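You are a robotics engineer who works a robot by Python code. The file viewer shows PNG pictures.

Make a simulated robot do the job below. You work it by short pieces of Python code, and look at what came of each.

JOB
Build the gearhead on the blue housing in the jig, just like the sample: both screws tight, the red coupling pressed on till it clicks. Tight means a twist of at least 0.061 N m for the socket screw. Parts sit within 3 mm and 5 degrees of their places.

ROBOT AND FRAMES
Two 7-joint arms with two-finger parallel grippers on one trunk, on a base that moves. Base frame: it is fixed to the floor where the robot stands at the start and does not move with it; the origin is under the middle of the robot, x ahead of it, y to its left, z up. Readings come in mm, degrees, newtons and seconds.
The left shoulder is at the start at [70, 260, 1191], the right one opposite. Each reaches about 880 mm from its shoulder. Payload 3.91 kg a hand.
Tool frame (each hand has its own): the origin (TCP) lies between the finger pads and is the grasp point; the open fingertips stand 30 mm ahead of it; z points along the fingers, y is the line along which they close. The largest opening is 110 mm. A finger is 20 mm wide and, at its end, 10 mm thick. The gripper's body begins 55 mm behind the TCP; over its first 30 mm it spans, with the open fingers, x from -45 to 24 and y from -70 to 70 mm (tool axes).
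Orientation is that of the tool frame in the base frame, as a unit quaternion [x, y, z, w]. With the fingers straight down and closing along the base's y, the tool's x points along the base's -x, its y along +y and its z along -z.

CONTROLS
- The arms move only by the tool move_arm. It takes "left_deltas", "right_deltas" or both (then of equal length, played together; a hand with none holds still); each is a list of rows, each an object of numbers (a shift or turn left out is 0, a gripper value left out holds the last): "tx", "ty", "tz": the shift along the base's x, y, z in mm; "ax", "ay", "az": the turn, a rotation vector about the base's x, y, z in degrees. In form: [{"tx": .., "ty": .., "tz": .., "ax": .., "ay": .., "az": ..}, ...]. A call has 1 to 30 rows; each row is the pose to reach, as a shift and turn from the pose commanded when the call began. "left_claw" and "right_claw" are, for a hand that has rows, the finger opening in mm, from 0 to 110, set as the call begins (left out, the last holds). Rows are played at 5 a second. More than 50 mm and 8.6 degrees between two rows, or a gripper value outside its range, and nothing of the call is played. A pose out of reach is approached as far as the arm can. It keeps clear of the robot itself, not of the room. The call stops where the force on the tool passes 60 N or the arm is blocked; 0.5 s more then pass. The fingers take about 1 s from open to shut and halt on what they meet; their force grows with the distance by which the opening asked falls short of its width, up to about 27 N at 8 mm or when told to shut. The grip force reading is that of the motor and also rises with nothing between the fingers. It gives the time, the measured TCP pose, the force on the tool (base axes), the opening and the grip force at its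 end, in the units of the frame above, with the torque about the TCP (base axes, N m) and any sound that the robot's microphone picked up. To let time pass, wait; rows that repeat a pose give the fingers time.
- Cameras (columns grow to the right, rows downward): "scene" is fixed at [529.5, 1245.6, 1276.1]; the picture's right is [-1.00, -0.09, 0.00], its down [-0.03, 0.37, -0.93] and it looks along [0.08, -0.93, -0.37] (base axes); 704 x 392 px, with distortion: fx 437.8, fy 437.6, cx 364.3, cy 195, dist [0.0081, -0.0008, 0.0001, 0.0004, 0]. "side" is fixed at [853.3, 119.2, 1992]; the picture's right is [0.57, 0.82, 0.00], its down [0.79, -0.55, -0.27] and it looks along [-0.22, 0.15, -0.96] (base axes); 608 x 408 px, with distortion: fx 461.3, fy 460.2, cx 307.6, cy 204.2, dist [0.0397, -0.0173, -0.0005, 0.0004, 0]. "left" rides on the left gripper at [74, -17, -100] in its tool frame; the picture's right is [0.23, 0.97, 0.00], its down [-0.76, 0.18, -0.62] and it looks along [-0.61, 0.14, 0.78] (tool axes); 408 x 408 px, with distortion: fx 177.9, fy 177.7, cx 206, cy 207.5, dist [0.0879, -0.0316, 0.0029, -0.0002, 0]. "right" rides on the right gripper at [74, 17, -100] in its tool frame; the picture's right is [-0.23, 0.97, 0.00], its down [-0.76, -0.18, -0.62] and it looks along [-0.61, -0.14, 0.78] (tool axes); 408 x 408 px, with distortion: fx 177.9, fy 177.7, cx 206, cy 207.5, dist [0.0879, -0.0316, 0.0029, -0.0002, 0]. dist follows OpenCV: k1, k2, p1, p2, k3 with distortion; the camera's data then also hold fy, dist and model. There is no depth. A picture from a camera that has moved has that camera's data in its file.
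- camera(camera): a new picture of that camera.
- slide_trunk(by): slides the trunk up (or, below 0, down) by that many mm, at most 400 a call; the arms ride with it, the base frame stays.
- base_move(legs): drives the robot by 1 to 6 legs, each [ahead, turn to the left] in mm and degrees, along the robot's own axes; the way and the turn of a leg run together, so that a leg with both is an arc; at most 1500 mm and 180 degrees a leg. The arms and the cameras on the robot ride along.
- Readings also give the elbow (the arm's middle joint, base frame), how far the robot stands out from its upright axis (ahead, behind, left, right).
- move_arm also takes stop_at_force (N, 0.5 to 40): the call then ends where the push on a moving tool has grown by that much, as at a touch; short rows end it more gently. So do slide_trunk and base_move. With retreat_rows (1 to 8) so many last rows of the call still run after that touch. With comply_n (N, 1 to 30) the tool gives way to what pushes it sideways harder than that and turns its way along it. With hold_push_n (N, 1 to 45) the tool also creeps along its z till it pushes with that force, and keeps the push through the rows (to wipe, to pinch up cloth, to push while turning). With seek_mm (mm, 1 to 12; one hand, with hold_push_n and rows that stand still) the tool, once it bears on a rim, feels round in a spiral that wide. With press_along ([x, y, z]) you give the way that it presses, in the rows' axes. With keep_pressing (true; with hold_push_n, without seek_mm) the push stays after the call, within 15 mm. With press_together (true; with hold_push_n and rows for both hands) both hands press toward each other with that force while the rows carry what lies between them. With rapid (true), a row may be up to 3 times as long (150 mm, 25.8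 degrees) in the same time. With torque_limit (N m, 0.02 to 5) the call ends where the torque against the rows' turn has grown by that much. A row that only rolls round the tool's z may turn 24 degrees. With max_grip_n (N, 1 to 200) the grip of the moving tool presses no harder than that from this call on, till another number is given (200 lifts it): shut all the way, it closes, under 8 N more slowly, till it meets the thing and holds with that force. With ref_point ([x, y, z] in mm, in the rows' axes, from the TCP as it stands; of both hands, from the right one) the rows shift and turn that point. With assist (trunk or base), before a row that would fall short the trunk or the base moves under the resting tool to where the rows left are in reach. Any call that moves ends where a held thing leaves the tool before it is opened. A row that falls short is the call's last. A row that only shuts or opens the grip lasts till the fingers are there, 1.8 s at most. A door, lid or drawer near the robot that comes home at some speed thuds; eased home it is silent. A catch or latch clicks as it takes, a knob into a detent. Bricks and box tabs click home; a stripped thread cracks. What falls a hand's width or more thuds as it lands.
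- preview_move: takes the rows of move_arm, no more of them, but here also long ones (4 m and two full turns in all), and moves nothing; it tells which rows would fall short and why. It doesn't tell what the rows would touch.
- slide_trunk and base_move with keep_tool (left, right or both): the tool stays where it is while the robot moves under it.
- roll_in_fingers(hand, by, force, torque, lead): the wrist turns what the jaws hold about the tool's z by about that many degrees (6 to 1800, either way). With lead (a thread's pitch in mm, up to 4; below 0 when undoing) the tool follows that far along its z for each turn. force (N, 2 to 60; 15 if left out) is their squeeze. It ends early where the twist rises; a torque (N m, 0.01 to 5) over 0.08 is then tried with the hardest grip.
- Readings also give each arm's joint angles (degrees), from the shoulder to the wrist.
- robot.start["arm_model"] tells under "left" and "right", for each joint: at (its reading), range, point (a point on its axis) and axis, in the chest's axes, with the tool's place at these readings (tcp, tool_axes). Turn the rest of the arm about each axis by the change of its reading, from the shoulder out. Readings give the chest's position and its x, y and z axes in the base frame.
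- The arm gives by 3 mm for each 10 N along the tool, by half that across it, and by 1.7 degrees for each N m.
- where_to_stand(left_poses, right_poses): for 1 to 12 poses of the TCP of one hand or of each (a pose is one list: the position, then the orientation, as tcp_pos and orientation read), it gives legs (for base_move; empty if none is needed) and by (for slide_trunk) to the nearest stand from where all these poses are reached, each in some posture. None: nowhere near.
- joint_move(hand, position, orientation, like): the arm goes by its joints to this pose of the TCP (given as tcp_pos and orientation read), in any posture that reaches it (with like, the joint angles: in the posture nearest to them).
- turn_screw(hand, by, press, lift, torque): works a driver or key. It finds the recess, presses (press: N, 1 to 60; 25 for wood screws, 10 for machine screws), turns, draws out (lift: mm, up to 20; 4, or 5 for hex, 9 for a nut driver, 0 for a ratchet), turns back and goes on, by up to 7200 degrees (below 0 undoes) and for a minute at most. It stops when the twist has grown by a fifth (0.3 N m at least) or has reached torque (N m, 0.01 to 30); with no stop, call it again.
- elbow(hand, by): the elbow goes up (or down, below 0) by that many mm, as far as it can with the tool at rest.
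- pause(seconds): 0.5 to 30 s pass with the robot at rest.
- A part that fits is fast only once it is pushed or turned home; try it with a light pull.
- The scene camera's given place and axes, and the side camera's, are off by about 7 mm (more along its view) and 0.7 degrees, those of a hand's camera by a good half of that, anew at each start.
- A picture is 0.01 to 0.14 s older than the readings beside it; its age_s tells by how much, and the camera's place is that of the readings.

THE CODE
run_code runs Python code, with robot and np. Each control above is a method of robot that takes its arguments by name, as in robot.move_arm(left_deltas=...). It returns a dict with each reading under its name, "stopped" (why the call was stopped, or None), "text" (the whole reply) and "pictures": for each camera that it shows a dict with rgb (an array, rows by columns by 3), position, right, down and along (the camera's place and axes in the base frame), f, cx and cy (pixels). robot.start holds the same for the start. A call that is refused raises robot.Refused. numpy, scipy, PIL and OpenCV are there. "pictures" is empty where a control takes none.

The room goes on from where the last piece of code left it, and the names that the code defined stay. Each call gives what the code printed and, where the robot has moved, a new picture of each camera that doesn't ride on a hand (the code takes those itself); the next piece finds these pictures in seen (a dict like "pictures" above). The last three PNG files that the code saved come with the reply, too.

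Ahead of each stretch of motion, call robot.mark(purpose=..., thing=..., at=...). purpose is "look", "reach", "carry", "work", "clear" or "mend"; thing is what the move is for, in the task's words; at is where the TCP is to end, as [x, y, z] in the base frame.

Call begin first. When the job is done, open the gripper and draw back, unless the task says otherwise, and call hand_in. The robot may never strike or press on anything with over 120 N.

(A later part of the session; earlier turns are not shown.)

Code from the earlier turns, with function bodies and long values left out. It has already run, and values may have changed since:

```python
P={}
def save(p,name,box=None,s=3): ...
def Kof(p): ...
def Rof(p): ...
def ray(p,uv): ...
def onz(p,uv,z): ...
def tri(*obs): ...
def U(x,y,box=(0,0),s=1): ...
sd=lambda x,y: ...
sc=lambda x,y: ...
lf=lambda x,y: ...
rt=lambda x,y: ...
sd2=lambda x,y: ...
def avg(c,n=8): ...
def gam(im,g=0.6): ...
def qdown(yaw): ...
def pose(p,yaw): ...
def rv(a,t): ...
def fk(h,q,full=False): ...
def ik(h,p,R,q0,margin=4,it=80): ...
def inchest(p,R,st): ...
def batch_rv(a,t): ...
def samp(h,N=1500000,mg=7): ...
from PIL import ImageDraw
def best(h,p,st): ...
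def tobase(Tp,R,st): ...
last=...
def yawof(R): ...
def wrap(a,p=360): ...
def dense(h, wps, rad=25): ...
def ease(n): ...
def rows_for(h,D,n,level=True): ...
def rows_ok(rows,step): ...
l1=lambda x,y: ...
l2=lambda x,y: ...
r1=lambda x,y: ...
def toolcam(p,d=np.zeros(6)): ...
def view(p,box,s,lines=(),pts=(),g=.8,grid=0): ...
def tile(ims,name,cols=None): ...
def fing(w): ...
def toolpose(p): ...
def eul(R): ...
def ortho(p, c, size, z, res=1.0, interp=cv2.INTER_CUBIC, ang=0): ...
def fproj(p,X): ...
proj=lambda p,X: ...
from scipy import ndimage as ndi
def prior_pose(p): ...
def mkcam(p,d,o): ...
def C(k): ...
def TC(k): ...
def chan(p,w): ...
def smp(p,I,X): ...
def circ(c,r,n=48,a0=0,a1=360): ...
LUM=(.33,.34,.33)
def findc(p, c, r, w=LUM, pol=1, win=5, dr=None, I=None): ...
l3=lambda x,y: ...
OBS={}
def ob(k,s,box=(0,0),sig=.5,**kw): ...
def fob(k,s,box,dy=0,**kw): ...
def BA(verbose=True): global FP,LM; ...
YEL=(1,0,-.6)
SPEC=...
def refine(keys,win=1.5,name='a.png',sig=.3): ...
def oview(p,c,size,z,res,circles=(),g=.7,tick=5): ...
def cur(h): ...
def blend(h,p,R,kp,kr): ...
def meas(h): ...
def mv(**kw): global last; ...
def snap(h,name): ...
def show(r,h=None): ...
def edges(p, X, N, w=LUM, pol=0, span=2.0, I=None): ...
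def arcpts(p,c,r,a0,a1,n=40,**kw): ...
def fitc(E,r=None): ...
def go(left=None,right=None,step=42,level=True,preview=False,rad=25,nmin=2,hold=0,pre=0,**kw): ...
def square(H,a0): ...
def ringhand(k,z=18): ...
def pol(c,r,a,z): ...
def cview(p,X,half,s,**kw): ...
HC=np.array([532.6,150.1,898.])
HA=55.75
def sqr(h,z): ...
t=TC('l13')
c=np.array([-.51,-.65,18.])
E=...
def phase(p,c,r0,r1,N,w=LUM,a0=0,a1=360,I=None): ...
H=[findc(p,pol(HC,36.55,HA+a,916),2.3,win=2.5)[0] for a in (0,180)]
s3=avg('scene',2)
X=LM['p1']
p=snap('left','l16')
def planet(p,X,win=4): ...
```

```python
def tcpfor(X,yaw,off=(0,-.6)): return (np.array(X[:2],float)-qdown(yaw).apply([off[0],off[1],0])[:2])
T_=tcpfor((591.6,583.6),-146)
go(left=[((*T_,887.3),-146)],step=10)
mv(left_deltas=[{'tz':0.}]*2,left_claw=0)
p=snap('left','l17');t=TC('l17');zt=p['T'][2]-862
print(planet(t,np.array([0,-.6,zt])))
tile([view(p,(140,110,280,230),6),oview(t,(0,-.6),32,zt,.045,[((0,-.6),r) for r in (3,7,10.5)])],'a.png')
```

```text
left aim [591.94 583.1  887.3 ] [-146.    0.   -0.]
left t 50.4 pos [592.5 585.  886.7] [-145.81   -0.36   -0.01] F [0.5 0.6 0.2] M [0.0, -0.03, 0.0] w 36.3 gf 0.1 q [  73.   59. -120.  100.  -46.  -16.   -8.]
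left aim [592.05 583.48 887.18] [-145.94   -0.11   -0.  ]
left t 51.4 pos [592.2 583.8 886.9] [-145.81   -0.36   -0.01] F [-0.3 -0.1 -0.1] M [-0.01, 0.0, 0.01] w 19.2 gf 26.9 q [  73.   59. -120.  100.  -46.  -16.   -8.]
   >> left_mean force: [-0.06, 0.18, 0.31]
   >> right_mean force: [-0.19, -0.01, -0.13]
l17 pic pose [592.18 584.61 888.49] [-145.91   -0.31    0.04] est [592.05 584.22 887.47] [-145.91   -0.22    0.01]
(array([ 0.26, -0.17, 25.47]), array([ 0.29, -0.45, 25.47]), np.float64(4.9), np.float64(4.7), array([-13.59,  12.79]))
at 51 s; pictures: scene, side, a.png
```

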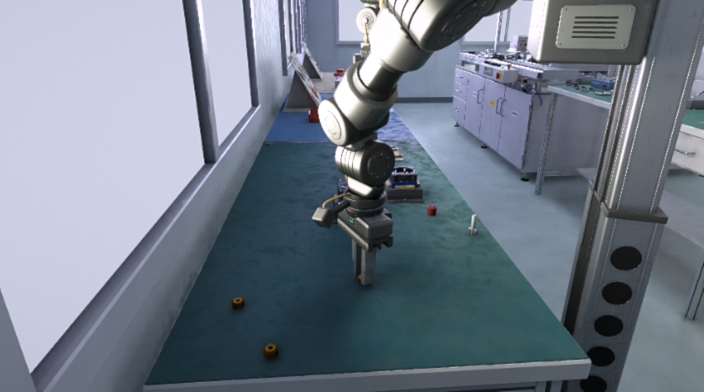

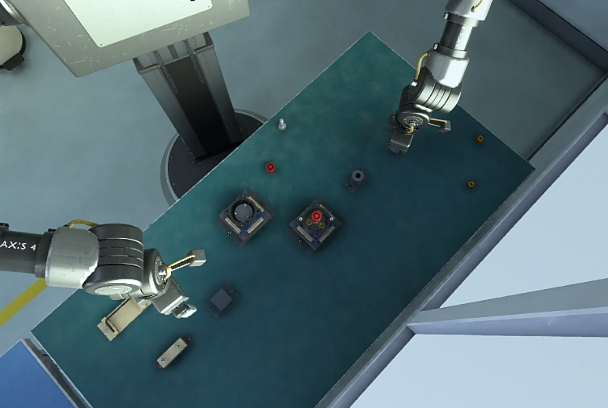

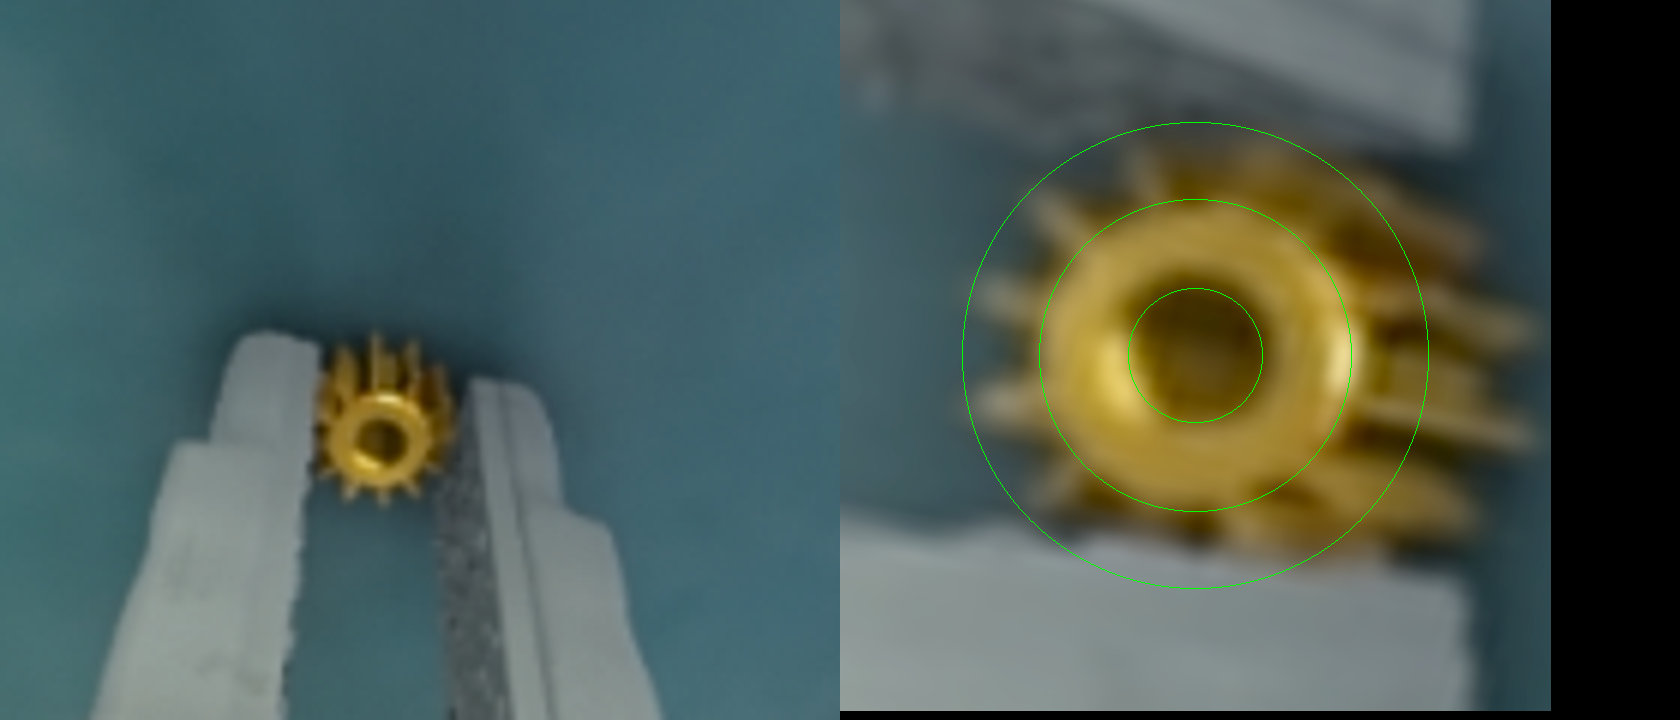

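```python
HC=np.array([533.2,149.9,898.]);TH=11.7
T2=tcpfor(pol(HC,18,TH+240,0),-200.5,(.2,-.5))
robot.mark(purpose='carry',thing='planet gear',at=[float(T2[0]),float(T2[1]),949])
go(left=[((592,583,930),-147),((560,420,985),-168),((*T2,980),-200.5),((*T2,962),-200.5)],rad=35)
p=snap('left','l18');print(planet(TC('l18'),np.array([0,-.6,25.5])))
def station(p,th=None):
    H=[findc(p,pol(HC,36.55,HA+a,918.2),2.3,win=2.5) for a in (0,180)];print('holes',H,square([x[0] for x in H],HA));return H
station(p)
tile([view(p,(120,100,290,250),5.5),oview(p,HC,100,916.5,.12,[(pol(HC,18,TH+a,0),2.5) for a in (0,120,240)],.55)],'a.png')
```

```text
left aim [527.19 132.41 962.  ] [159.5   0.   -0. ]
left t 55.0 pos [527.  130.9 962.4] [159.61   0.09   0.13] F [ 0.2 -0.6 -0.1] M [0.0, -0.03, -0.01] w 19.2 gf 27.3 q [  81.   -5. -113.   94.  -68.  -11.   -1.]
l18 pic pose [526.76 131.23 962.44] [159.55   0.09   0.12] est [526.93 131.89 962.21] [159.55   0.06   0.08]
(array([ 0.38, -0.96, 25.5 ]), array([ 0.07, -1.34, 25.5 ]), np.float64(3.9), np.float64(2.7), array([10.79,  8.07]))
holes [(array([553.84, 180.39, 918.2 ]), np.float64(4.274840300964545)), (array([514.91, 119.33, 918.2 ]), np.float64(0.6977947380530299))] (array([534.38, 149.86, 918.2 ]), array([36.21, 36.21]), array([57.47, 57.47]))
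at 55 s; pictures: scene, side, a.png
```

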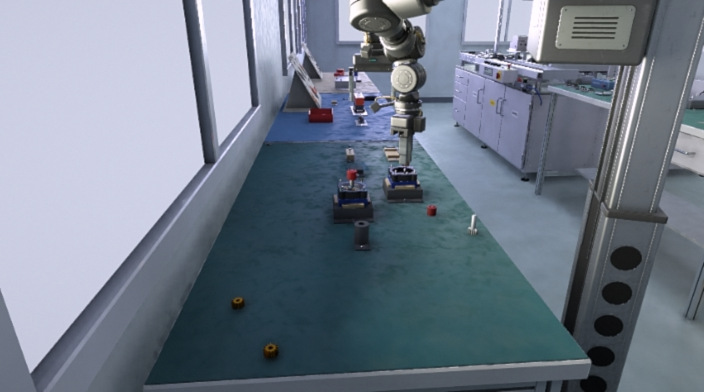

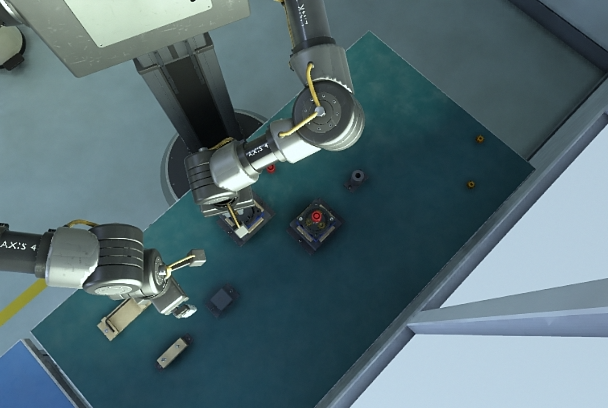

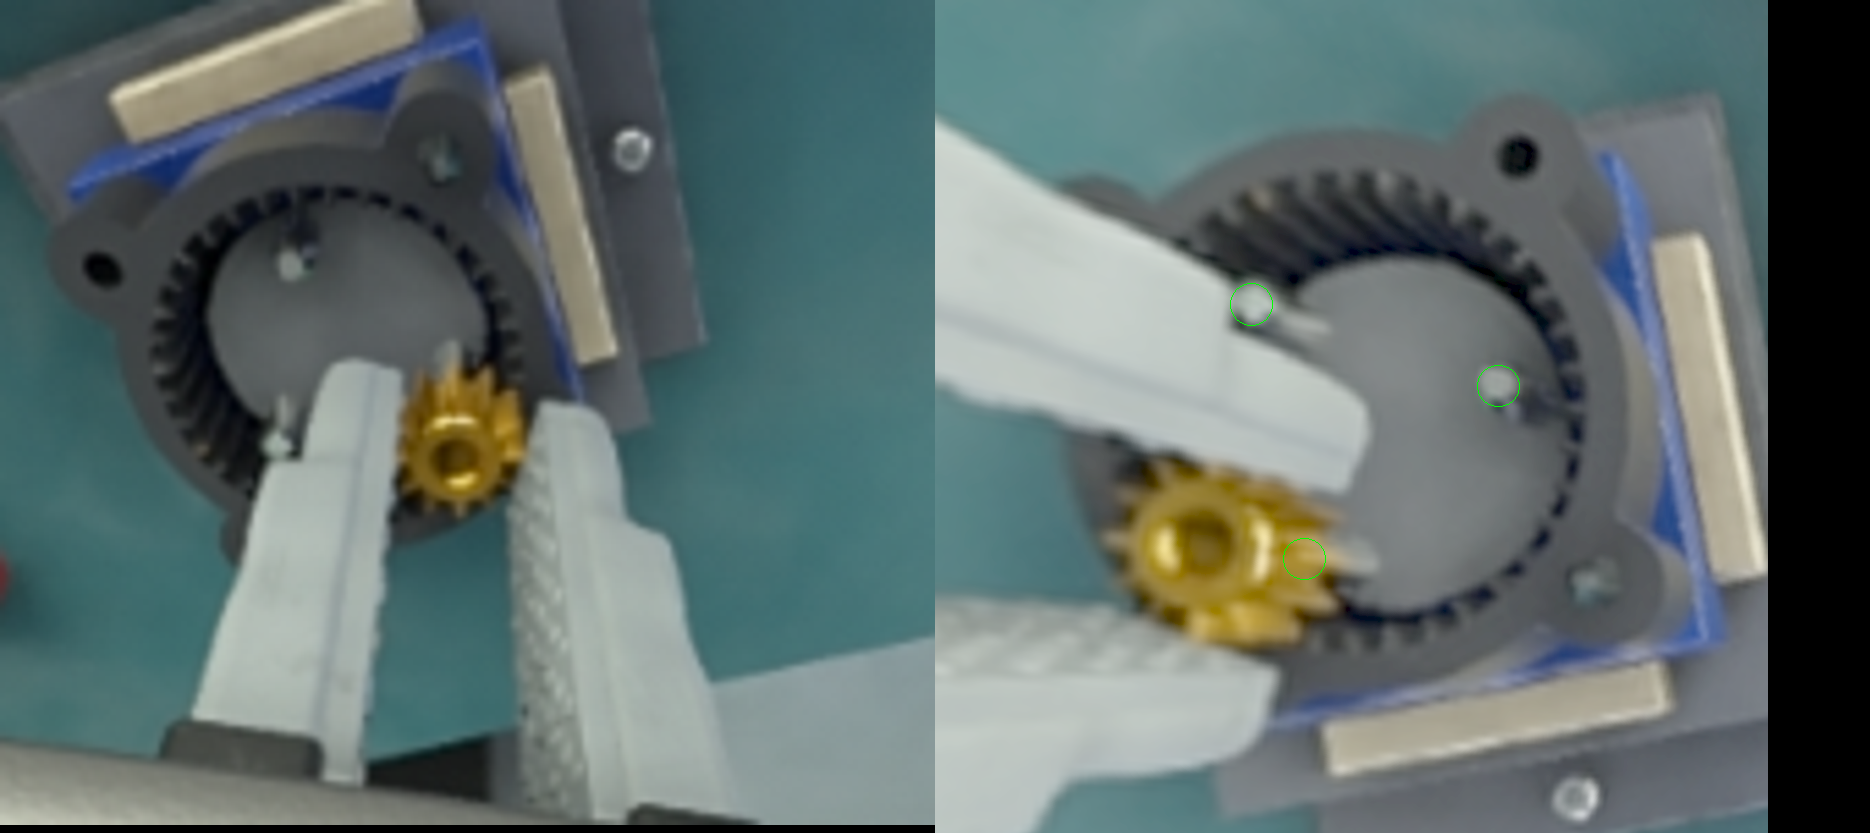

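```python
def gearview(k,c=(.2,-.5),z=25.5,ph=15):
    t=TC(k);im=oview(t,c,34,z,.05,[(c,r) for r in (3,7,10.5)]);d=ImageDraw.Draw(im);m=im.width/2
    for a in np.radians(np.arange(12)*30+ph): d.line((m+200*np.cos(a),m-200*np.sin(a),m+240*np.cos(a),m-240*np.sin(a)),fill='red')
    return im
tile([gearview('l17'),gearview('l18')],'a.png')
print([np.round(phase(p,np.r_[HC[:2],918.2],27.3,28.2,36,a0=a,a1=b),2) for a,b in ((-90,-30),(-30,30),(30,90))])
```

```text
[array([1.9 , 9.69]), array([1.37, 9.87]), array([ 0.46, 15.47])]
at 55 s; pictures: a.png
```

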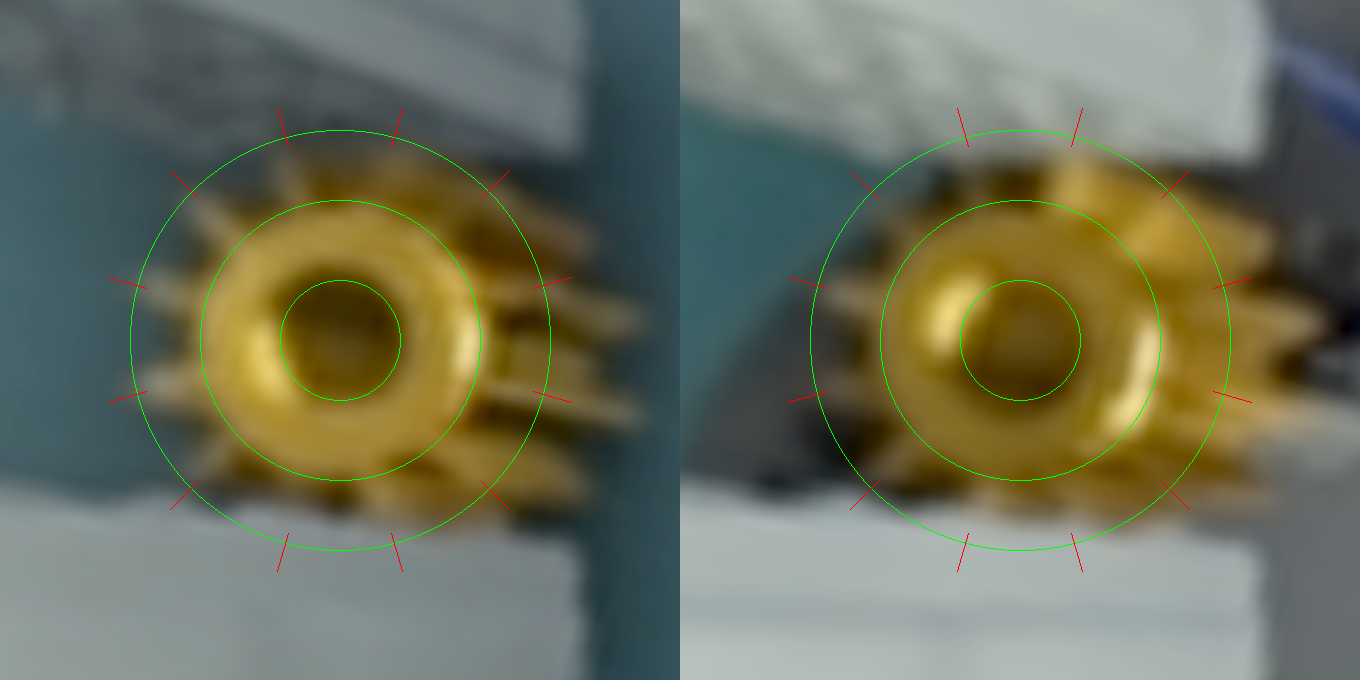

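```python
T2=T2+[.1,.1]
go(left=[((*T2,957),-200.2),((*T2,948.8),-200.2)],step=3.5,rad=2,stop_at_force=4)
p=snap('left','l19')
tile([view(p,(120,100,290,250),5.5),gearview('l19')],'a.png')
```

```text
left aim [527.29 132.51 948.8 ] [159.8   0.   -0. ]
left t 56.6 pos [528.7 130.4 949.5] [159.61   0.09   0.13] F [ 0.2 -0.2 -0.9] M [0.05, 0.01, -0.01] w 19.2 gf 27.3 q [  79.   -5. -114.   92.  -67.  -12.   -3.]
l19 pic pose [529.71 131.36 947.86] [159.58   0.18   0.15] est [528.15 132.23 948.56] [159.69   0.07   0.07]
at 57 s; pictures: scene, side, a.png
```

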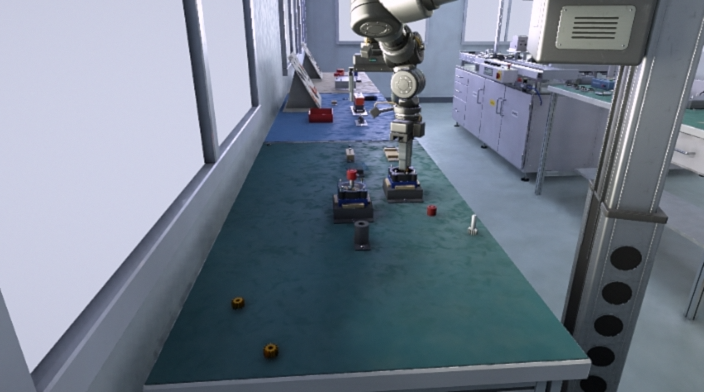

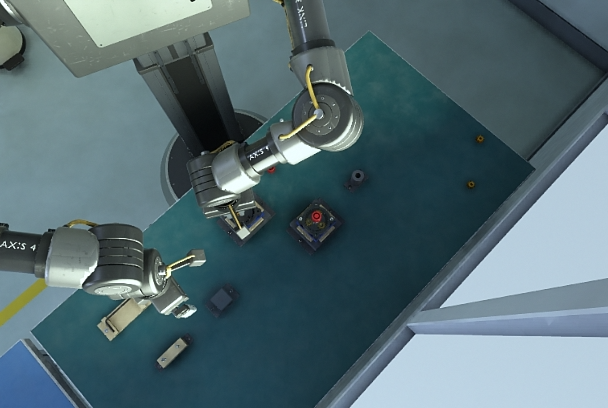

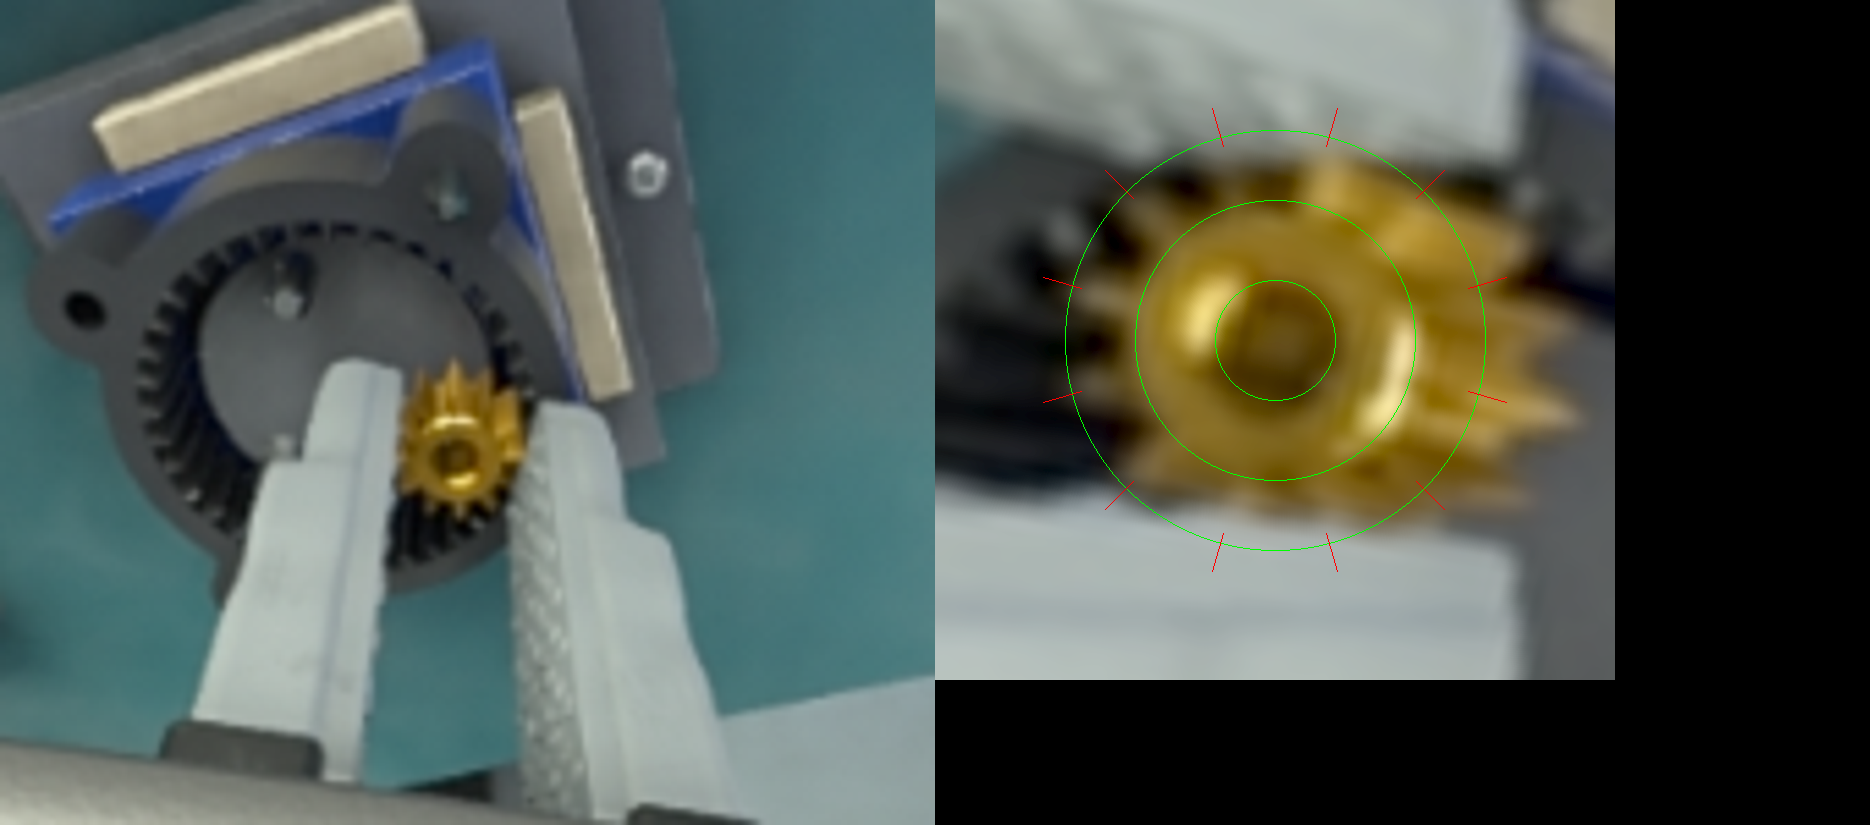

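```python
x,y,z=cur('left')[0]
robot.mark(purpose='clear',thing='planet gear',at=[532,150,980])
go(left=[((x,y,968),None),((532,150,980),-195)],pre=2,left_claw=44,step=25,rad=10)
p=snap('left','l20');station(p);s3=avg('scene',2)
print([ (k,n,planet(C(k),np.r_[X[:2],862],5)) for k,n,X in (('l1','p2',onz(C('l1'),OBS['l1','p2'][0],862)),('l1','p3',LM['p3']),('l2','p3',LM['p3']))])
tile([oview(p,HC,100,916.5,.12,[(pol(HC,18,TH+a,0),2.5) for a in (0,120,240)],.55),view(s3,(220,130,500,370),3)],'a.png')
```

```text
left aim [532. 150. 980.] [165.   0.  -0.]
left t 58.4 pos [533.1 150.2 980.1] [165.07  -0.36   0.07] F [-0.1 -0.3  0.8] M [-0.01, 0.0, -0.01] w 43.9 gf 0.0 q [  82.   -2. -111.   99.  -71.  -11.    6.]
l20 pic pose [530.16 149.2  980.61] [165.19  -0.37  -0.05] est [531.54 150.15 980.14] [165.07  -0.19  -0.  ]
holes [(array([553.74, 179.89, 918.2 ]), np.float64(3.8811968551307507)), (array([514.53, 123.47, 918.2 ]), np.float64(1.9459357633076155))] (array([534.13, 151.68, 918.2 ]), array([34.35, 34.35]), array([55.2, 55.2]))
noise 0.3989091730442177
[('l1', 'p2', (array([699.79, 775.1 , 862.  ]), array([699.6 , 775.01, 862.  ]), np.float64(4.5), np.float64(6.2), array([-8.95,  0.5 ]))), ('l1', 'p3', (array([785.  , 674.11, 862.  ]), array([784.74, 674.01, 862.  ]), np.float64(2.4), np.float64(5.4), array([-0.29,  0.13]))), ('l2', 'p3', (array([785.86, 674.89, 862.  ]), array([786.3 , 674.96, 862.  ]), np.float64(6.8), np.float64(4.5), array([-4.77,  5.2 ])))]
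at 58 s; pictures: scene, side, a.png
```

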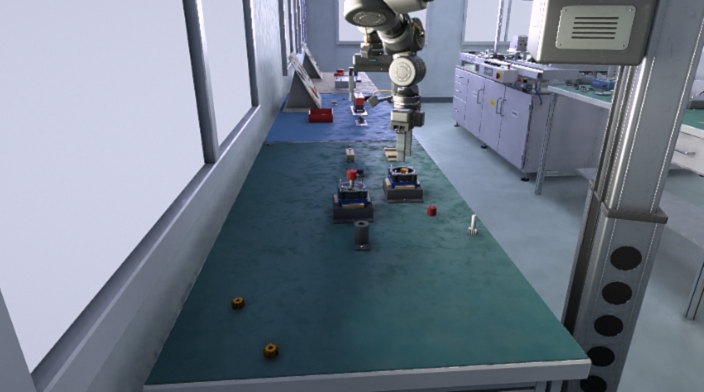

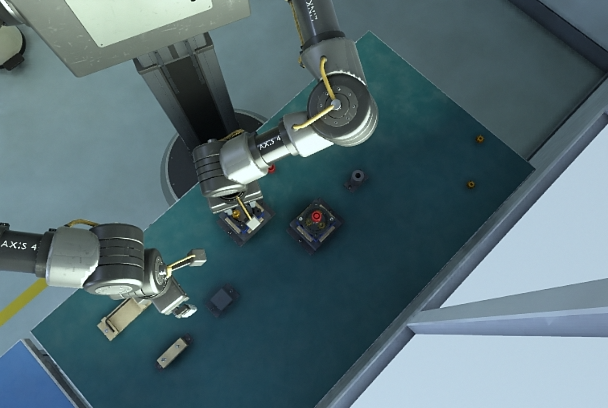

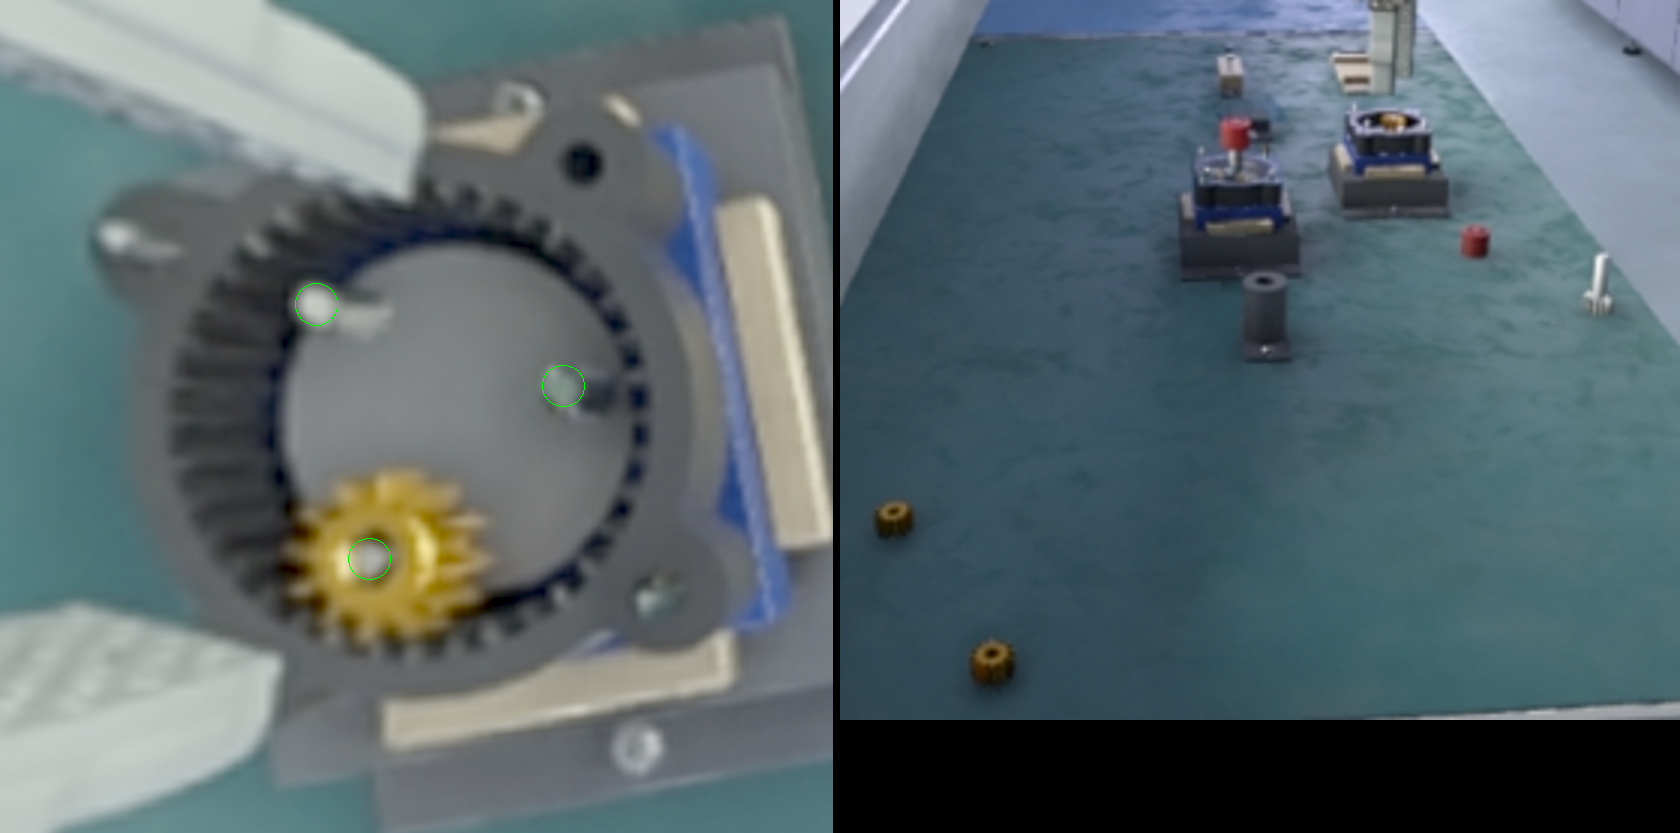

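```python
nrm=np.array([np.cos(np.radians(10.4)),np.sin(np.radians(10.4)),0]);tg=np.array([-nrm[1],nrm[0],0])
print('p3',LM['p3']@nrm,'table back',onz(C('l1'),U(865,557,(0,0),3),850)@nrm,onz(C('l2'),U(1150,315,(0,0),3),850)@nrm)
def line2(*obs):
    A=[];b=[]
    for p,uv in obs:
        o,d=ray(p,uv);m=np.cross(d,tg);m/=np.linalg.norm(m);A.append([m@nrm,m[2]]);b.append(m@o)
    return np.linalg.lstsq(np.array(A),np.array(b),rcond=None)[0]
print('sill lower edge',line2((P['scene'],U(330,500,(0,0),2)),(C('l1'),U(1000,608,(0,0),3))))
print('mullion foot',tri((P['scene'],U(437,320,(0,0),2)),(C('l1'),U(1133,638,(0,0),3)),(P['side'],U(815,650,(0,0),2))))
go(left=[((560,350,985),-165),((785,674.3,950),-110),((785,674.3,905),-110)],rad=45,preview=True)
```

```text
p3 893.9130351107165 table back 980.5741340540668 983.8286243500102
sill lower edge [1124.59  781.49]
mullion foot (array([ 808.7 ,  506.23, 1123.63]), array([ 86.58, 271.59, 264.14]))
19 every row is in reach
at 58 s; pictures: scene, side
```

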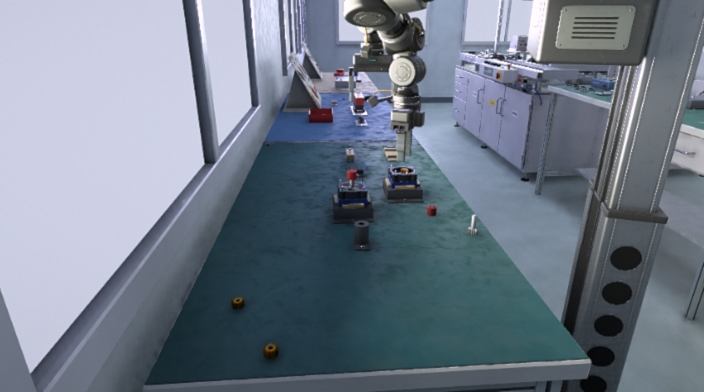

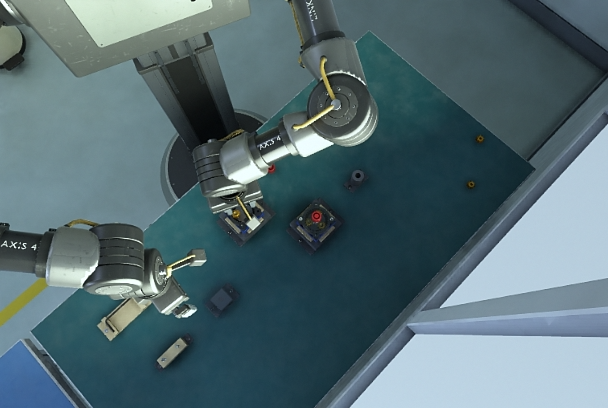

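```python
X=np.array([785,674.3,862.])
robot.mark(purpose='reach',thing='planet gear',at=[785,674,887])
go(left=[((560,350,990),-165),((780,670,950),-110),((785,674.3,905),-110)],rad=45,left_claw=36)
p=snap('left','l21');pl=planet(p,X);print(pl)
def gv(p,c,z,ph):
    im=oview(p,c,34,z,.05,[(c,r) for r in (3,7,10.5)]);d=ImageDraw.Draw(im);m=im.width/2
    for a in np.radians(np.arange(12)*30+ph): d.line((m+200*np.cos(a),m-200*np.sin(a),m+240*np.cos(a),m-240*np.sin(a)),fill='red')
    return im
tile([view(p,(0,0,408,280),2.4),gv(p,pl[1],862,pl[4][0])],'a.png')
```

```text
left aim [785.  674.3 905. ] [-110.    0.   -0.]
left t 62.4 pos [783.8 673.6 903. ] [-110.11   -0.03    0.16] F [ 0.1  0.3 -1.1] M [0.02, 0.01, -0.01] w 35.5 gf 0.0 q [  72.   39. -118.   34.  -54.   22.   -4.]
l21 pic pose [784.69 672.31 904.01] [-110.12   -0.05    0.14] est [784.43 673.82 903.94] [-110.07   -0.02    0.1 ]
(array([786.41, 675.74, 862.  ]), array([786.68, 675.61, 862.  ]), np.float64(5.1), np.float64(4.9), array([-4.53, 16.41]))
at 62 s; pictures: scene, side, a.png
```

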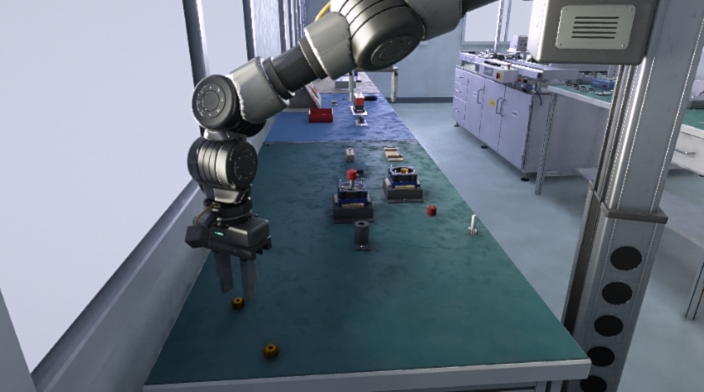

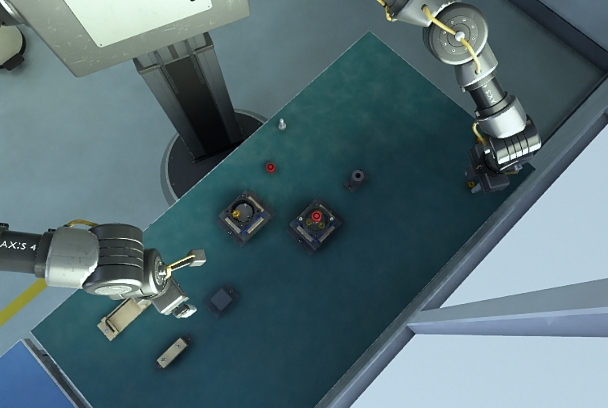

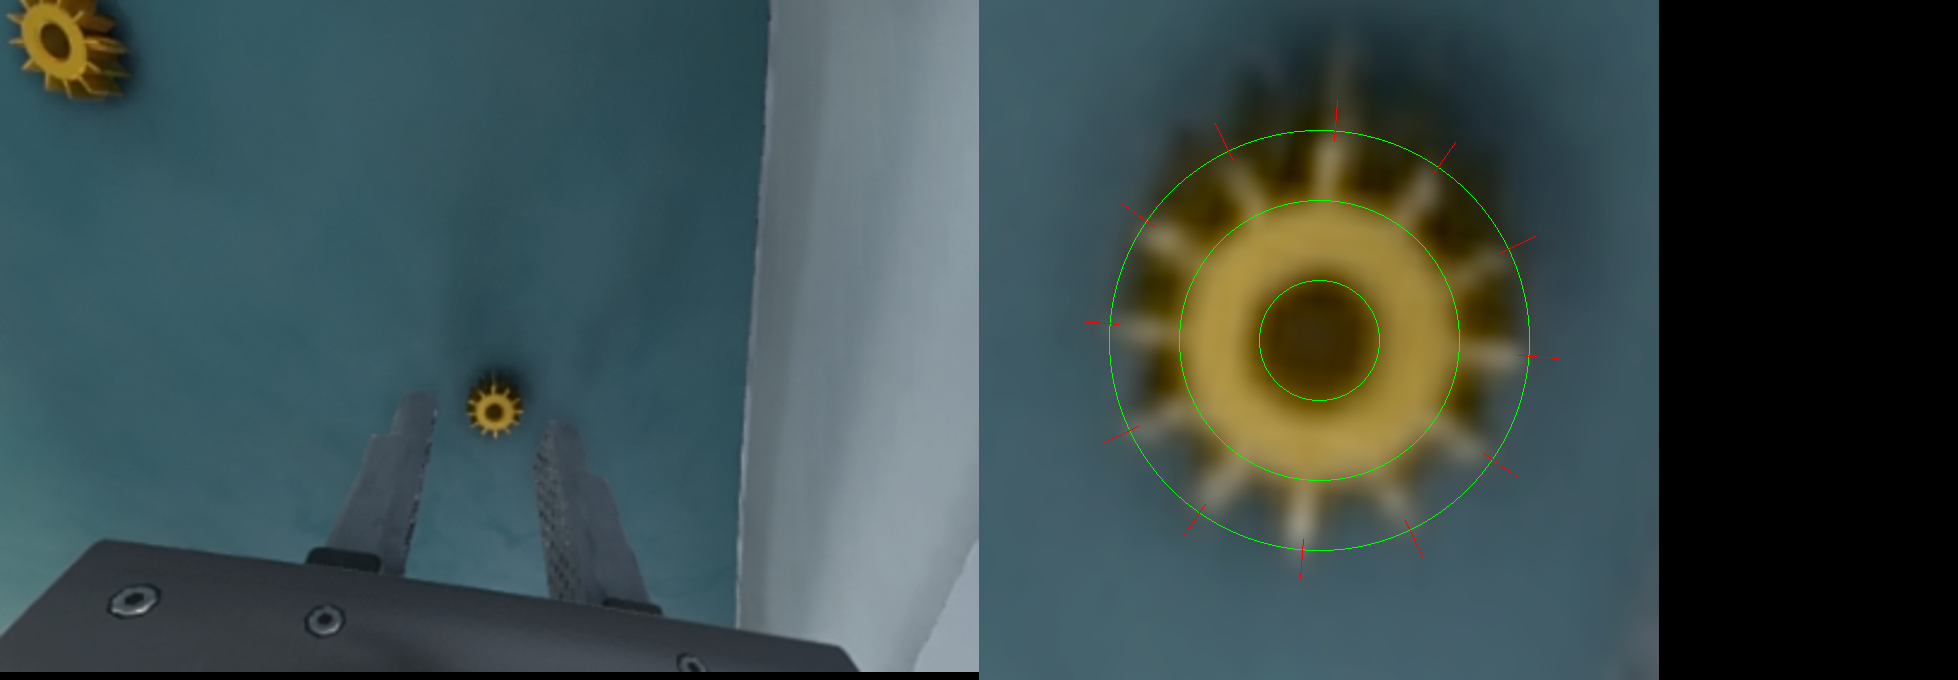

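```python
P2=planet(p,np.array([700,775,862.]),5);print('p2',P2)
T_=tcpfor((786.5,675.6),-109.5)
go(left=[((*T_,887.3),-109.5)],step=10)
mv(left_deltas=[{'tz':0.}]*2,left_claw=0)
p=snap('left','l22');t=TC('l22');zt=p['T'][2]-862
pl=planet(t,np.array([0,-.6,zt]));print(pl);off=((pl[0][0]+pl[1][0])/2,-.5)
assert 18.3<last['left_grip_width']<20 and abs(off[0])<2
T2=tcpfor(pol(HC,18,TH+120,0),-200.2,off)
robot.mark(purpose='carry',thing='planet gear',at=[float(T2[0]),float(T2[1]),949])
go(left=[((783,673,930),-110),((600,440,990),-150),((*T2,982),-200.2),((*T2,961),-200.2)],rad=35)
p=snap('left','l23');station(p)
tile([gearview('l22',off,zt),gearview('l23',off,zt)],'b.png')
tile([view(p,(120,100,290,250),5.5),oview(p,HC,100,916.5,.12,[(pol(HC,18,TH+a,0),2.5) for a in (0,120,240)],.55)],'a.png')
```

```text
p2 (array([702.41, 775.92, 862.  ]), array([701.93, 775.98, 862.  ]), np.float64(6.7), np.float64(5.8), array([-12.01,  25.36]))
left aim [787.07 675.4  887.3 ] [-109.5    0.    -0. ]
left t 63.2 pos [788.4 674.7 887.4] [-109.54   -0.03    0.16] F [-0.1 -0.1 -0.3] M [-0.02, 0.01, -0.01] w 35.5 gf 0.0 q [  69.   35. -123.   26.  -50.   28.   -2.]
left aim [787.33 675.26 887.32] [-109.51   -0.01    0.05]
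left t 64.2 pos [786.9 674.2 887.1] [-109.54   -0.03    0.16] F [-0.1 -0.2  0. ] M [-0.03, -0.01, 0.0] w 18.6 gf 26.9 q [  69.   35. -122.   27.  -50.   28.   -2.]
   >> left_mean force: [0.12, 0.39, 0.06]
   >> right_mean force: [-0.14, -0.13, -0.2]
l22 pic pose [786.63 673.32 886.72] [-109.68   -0.08    0.13] est [787.   674.89 887.05] [-109.57   -0.03    0.1 ]
(array([ 0.71, -0.68, 25.05]), array([ 0.43, -0.62, 25.05]), np.float64(4.8), np.float64(4.8), array([-14.66,  11.61]))
left aim [520.52 163.07 961.  ] [159.8   0.   -0. ]
left t 68.4 pos [519.8 164.1 961.3] [159.85   0.23   0.04] F [-0.6 -0.2 -0.6] M [0.03, 0.03, 0.0] w 18.6 gf 27.1 q [  81.   -1. -115.  101.  -67.  -13.    1.]
l23 pic pose [520.03 164.12 960.72] [159.87   0.25  -0.05] est [520.06 164.1  960.96] [159.84   0.15  -0.  ]
holes [(array([554.1 , 180.33, 918.2 ]), np.float64(3.771179616961183)), (array([513.53, 120.23, 918.2 ]), np.float64(4.21431575076688))] (array([533.82, 150.28, 918.2 ]), array([36.26, 36.26]), array([55.98, 55.98]))
at 68 s; pictures: scene, side, b.png, a.png
```

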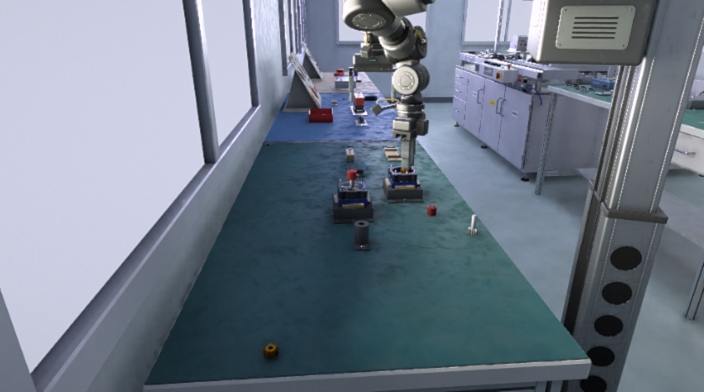

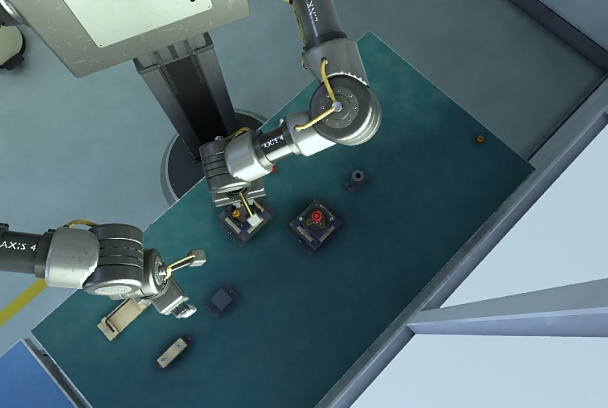

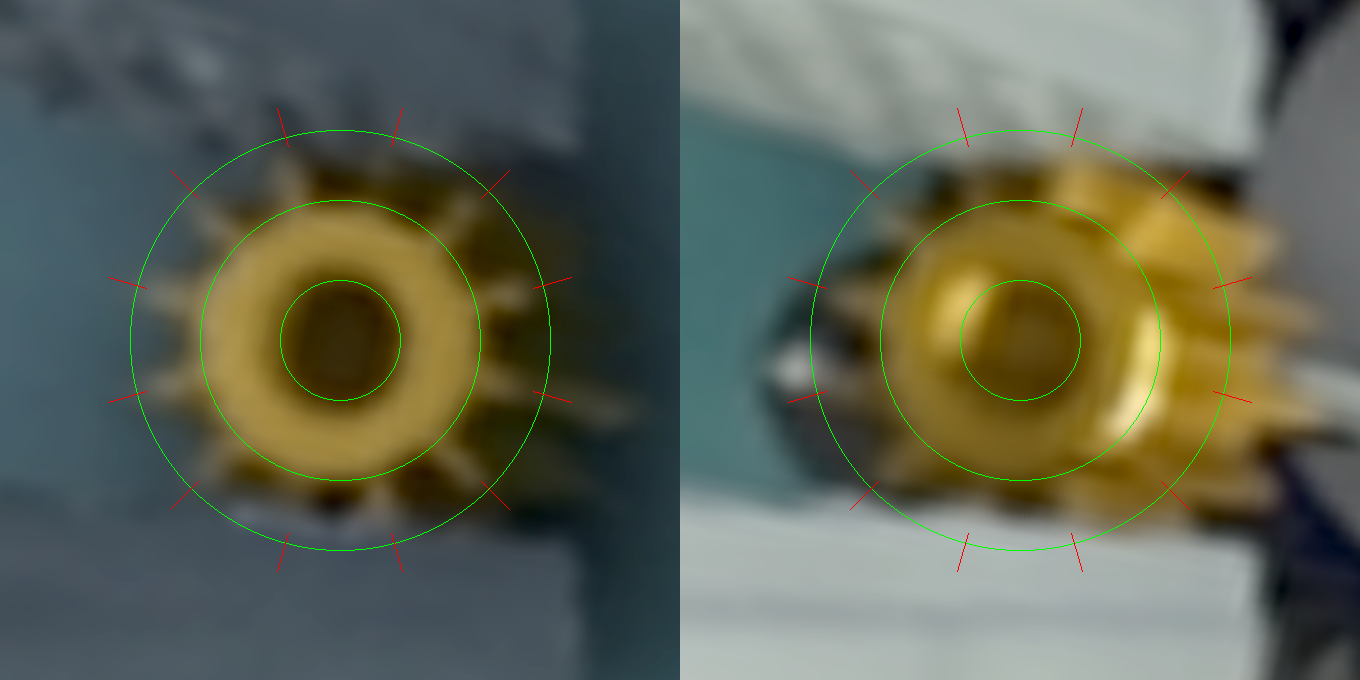

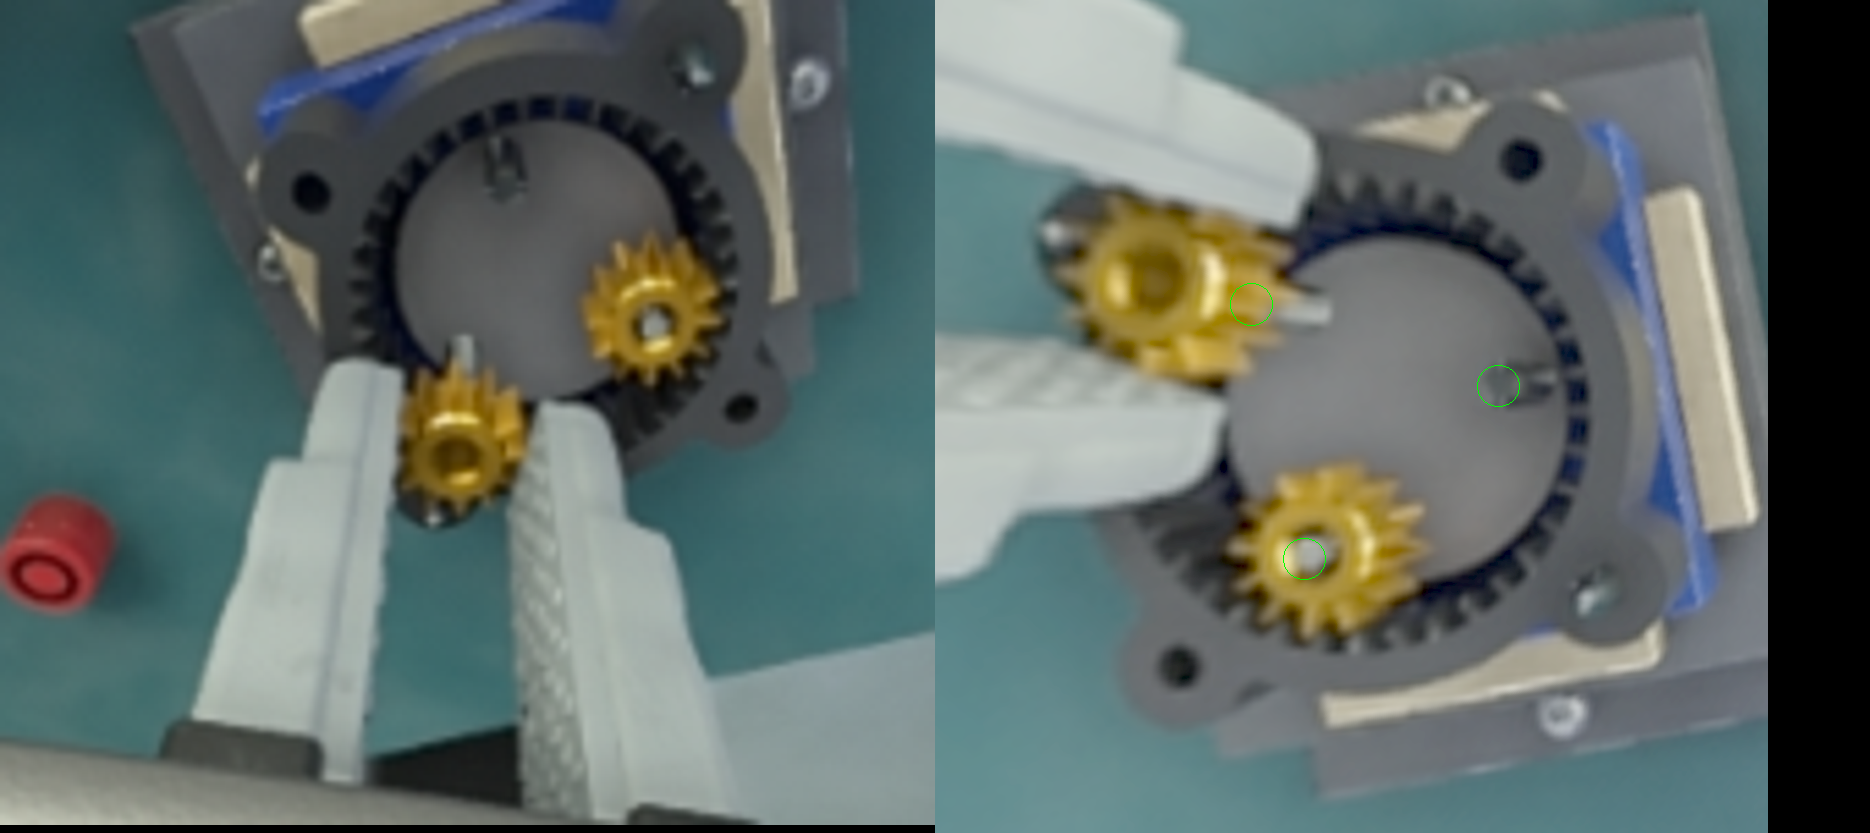

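```python
go(left=[((520.4,163.7,957),-200.2),((520.4,163.7,948.8),-200.2)],step=3.5,rad=2,stop_at_force=4)
p=snap('left','l24');station(p)
tile([view(p,(120,100,290,250),5.5),gearview('l24',off,zt)],'a.png')
```

```text
left aim [520.4 163.7 948.8] [159.8   0.   -0. ]
left t 69.9 pos [522.1 162.2 949.5] [159.96  -0.25   0.07] F [ 0.  -0.1 -0.7] M [-0.01, 0.01, -0.01] w 18.6 gf 27.1 q [  80.   -1. -116.   99.  -66.  -14.    0.]
l24 pic pose [521.41 163.22 950.05] [159.92  -0.2    0.1 ] est [520.88 163.71 949.21] [159.87  -0.11   0.05]
holes [(array([554.14, 180.47, 918.2 ]), np.float64(3.679805434729951)), (array([513.43, 120.59, 918.2 ]), np.float64(3.997155303852216))] (array([533.78, 150.53, 918.2 ]), array([36.21, 36.21]), array([55.79, 55.79]))
at 70 s; pictures: scene, side, a.png
```

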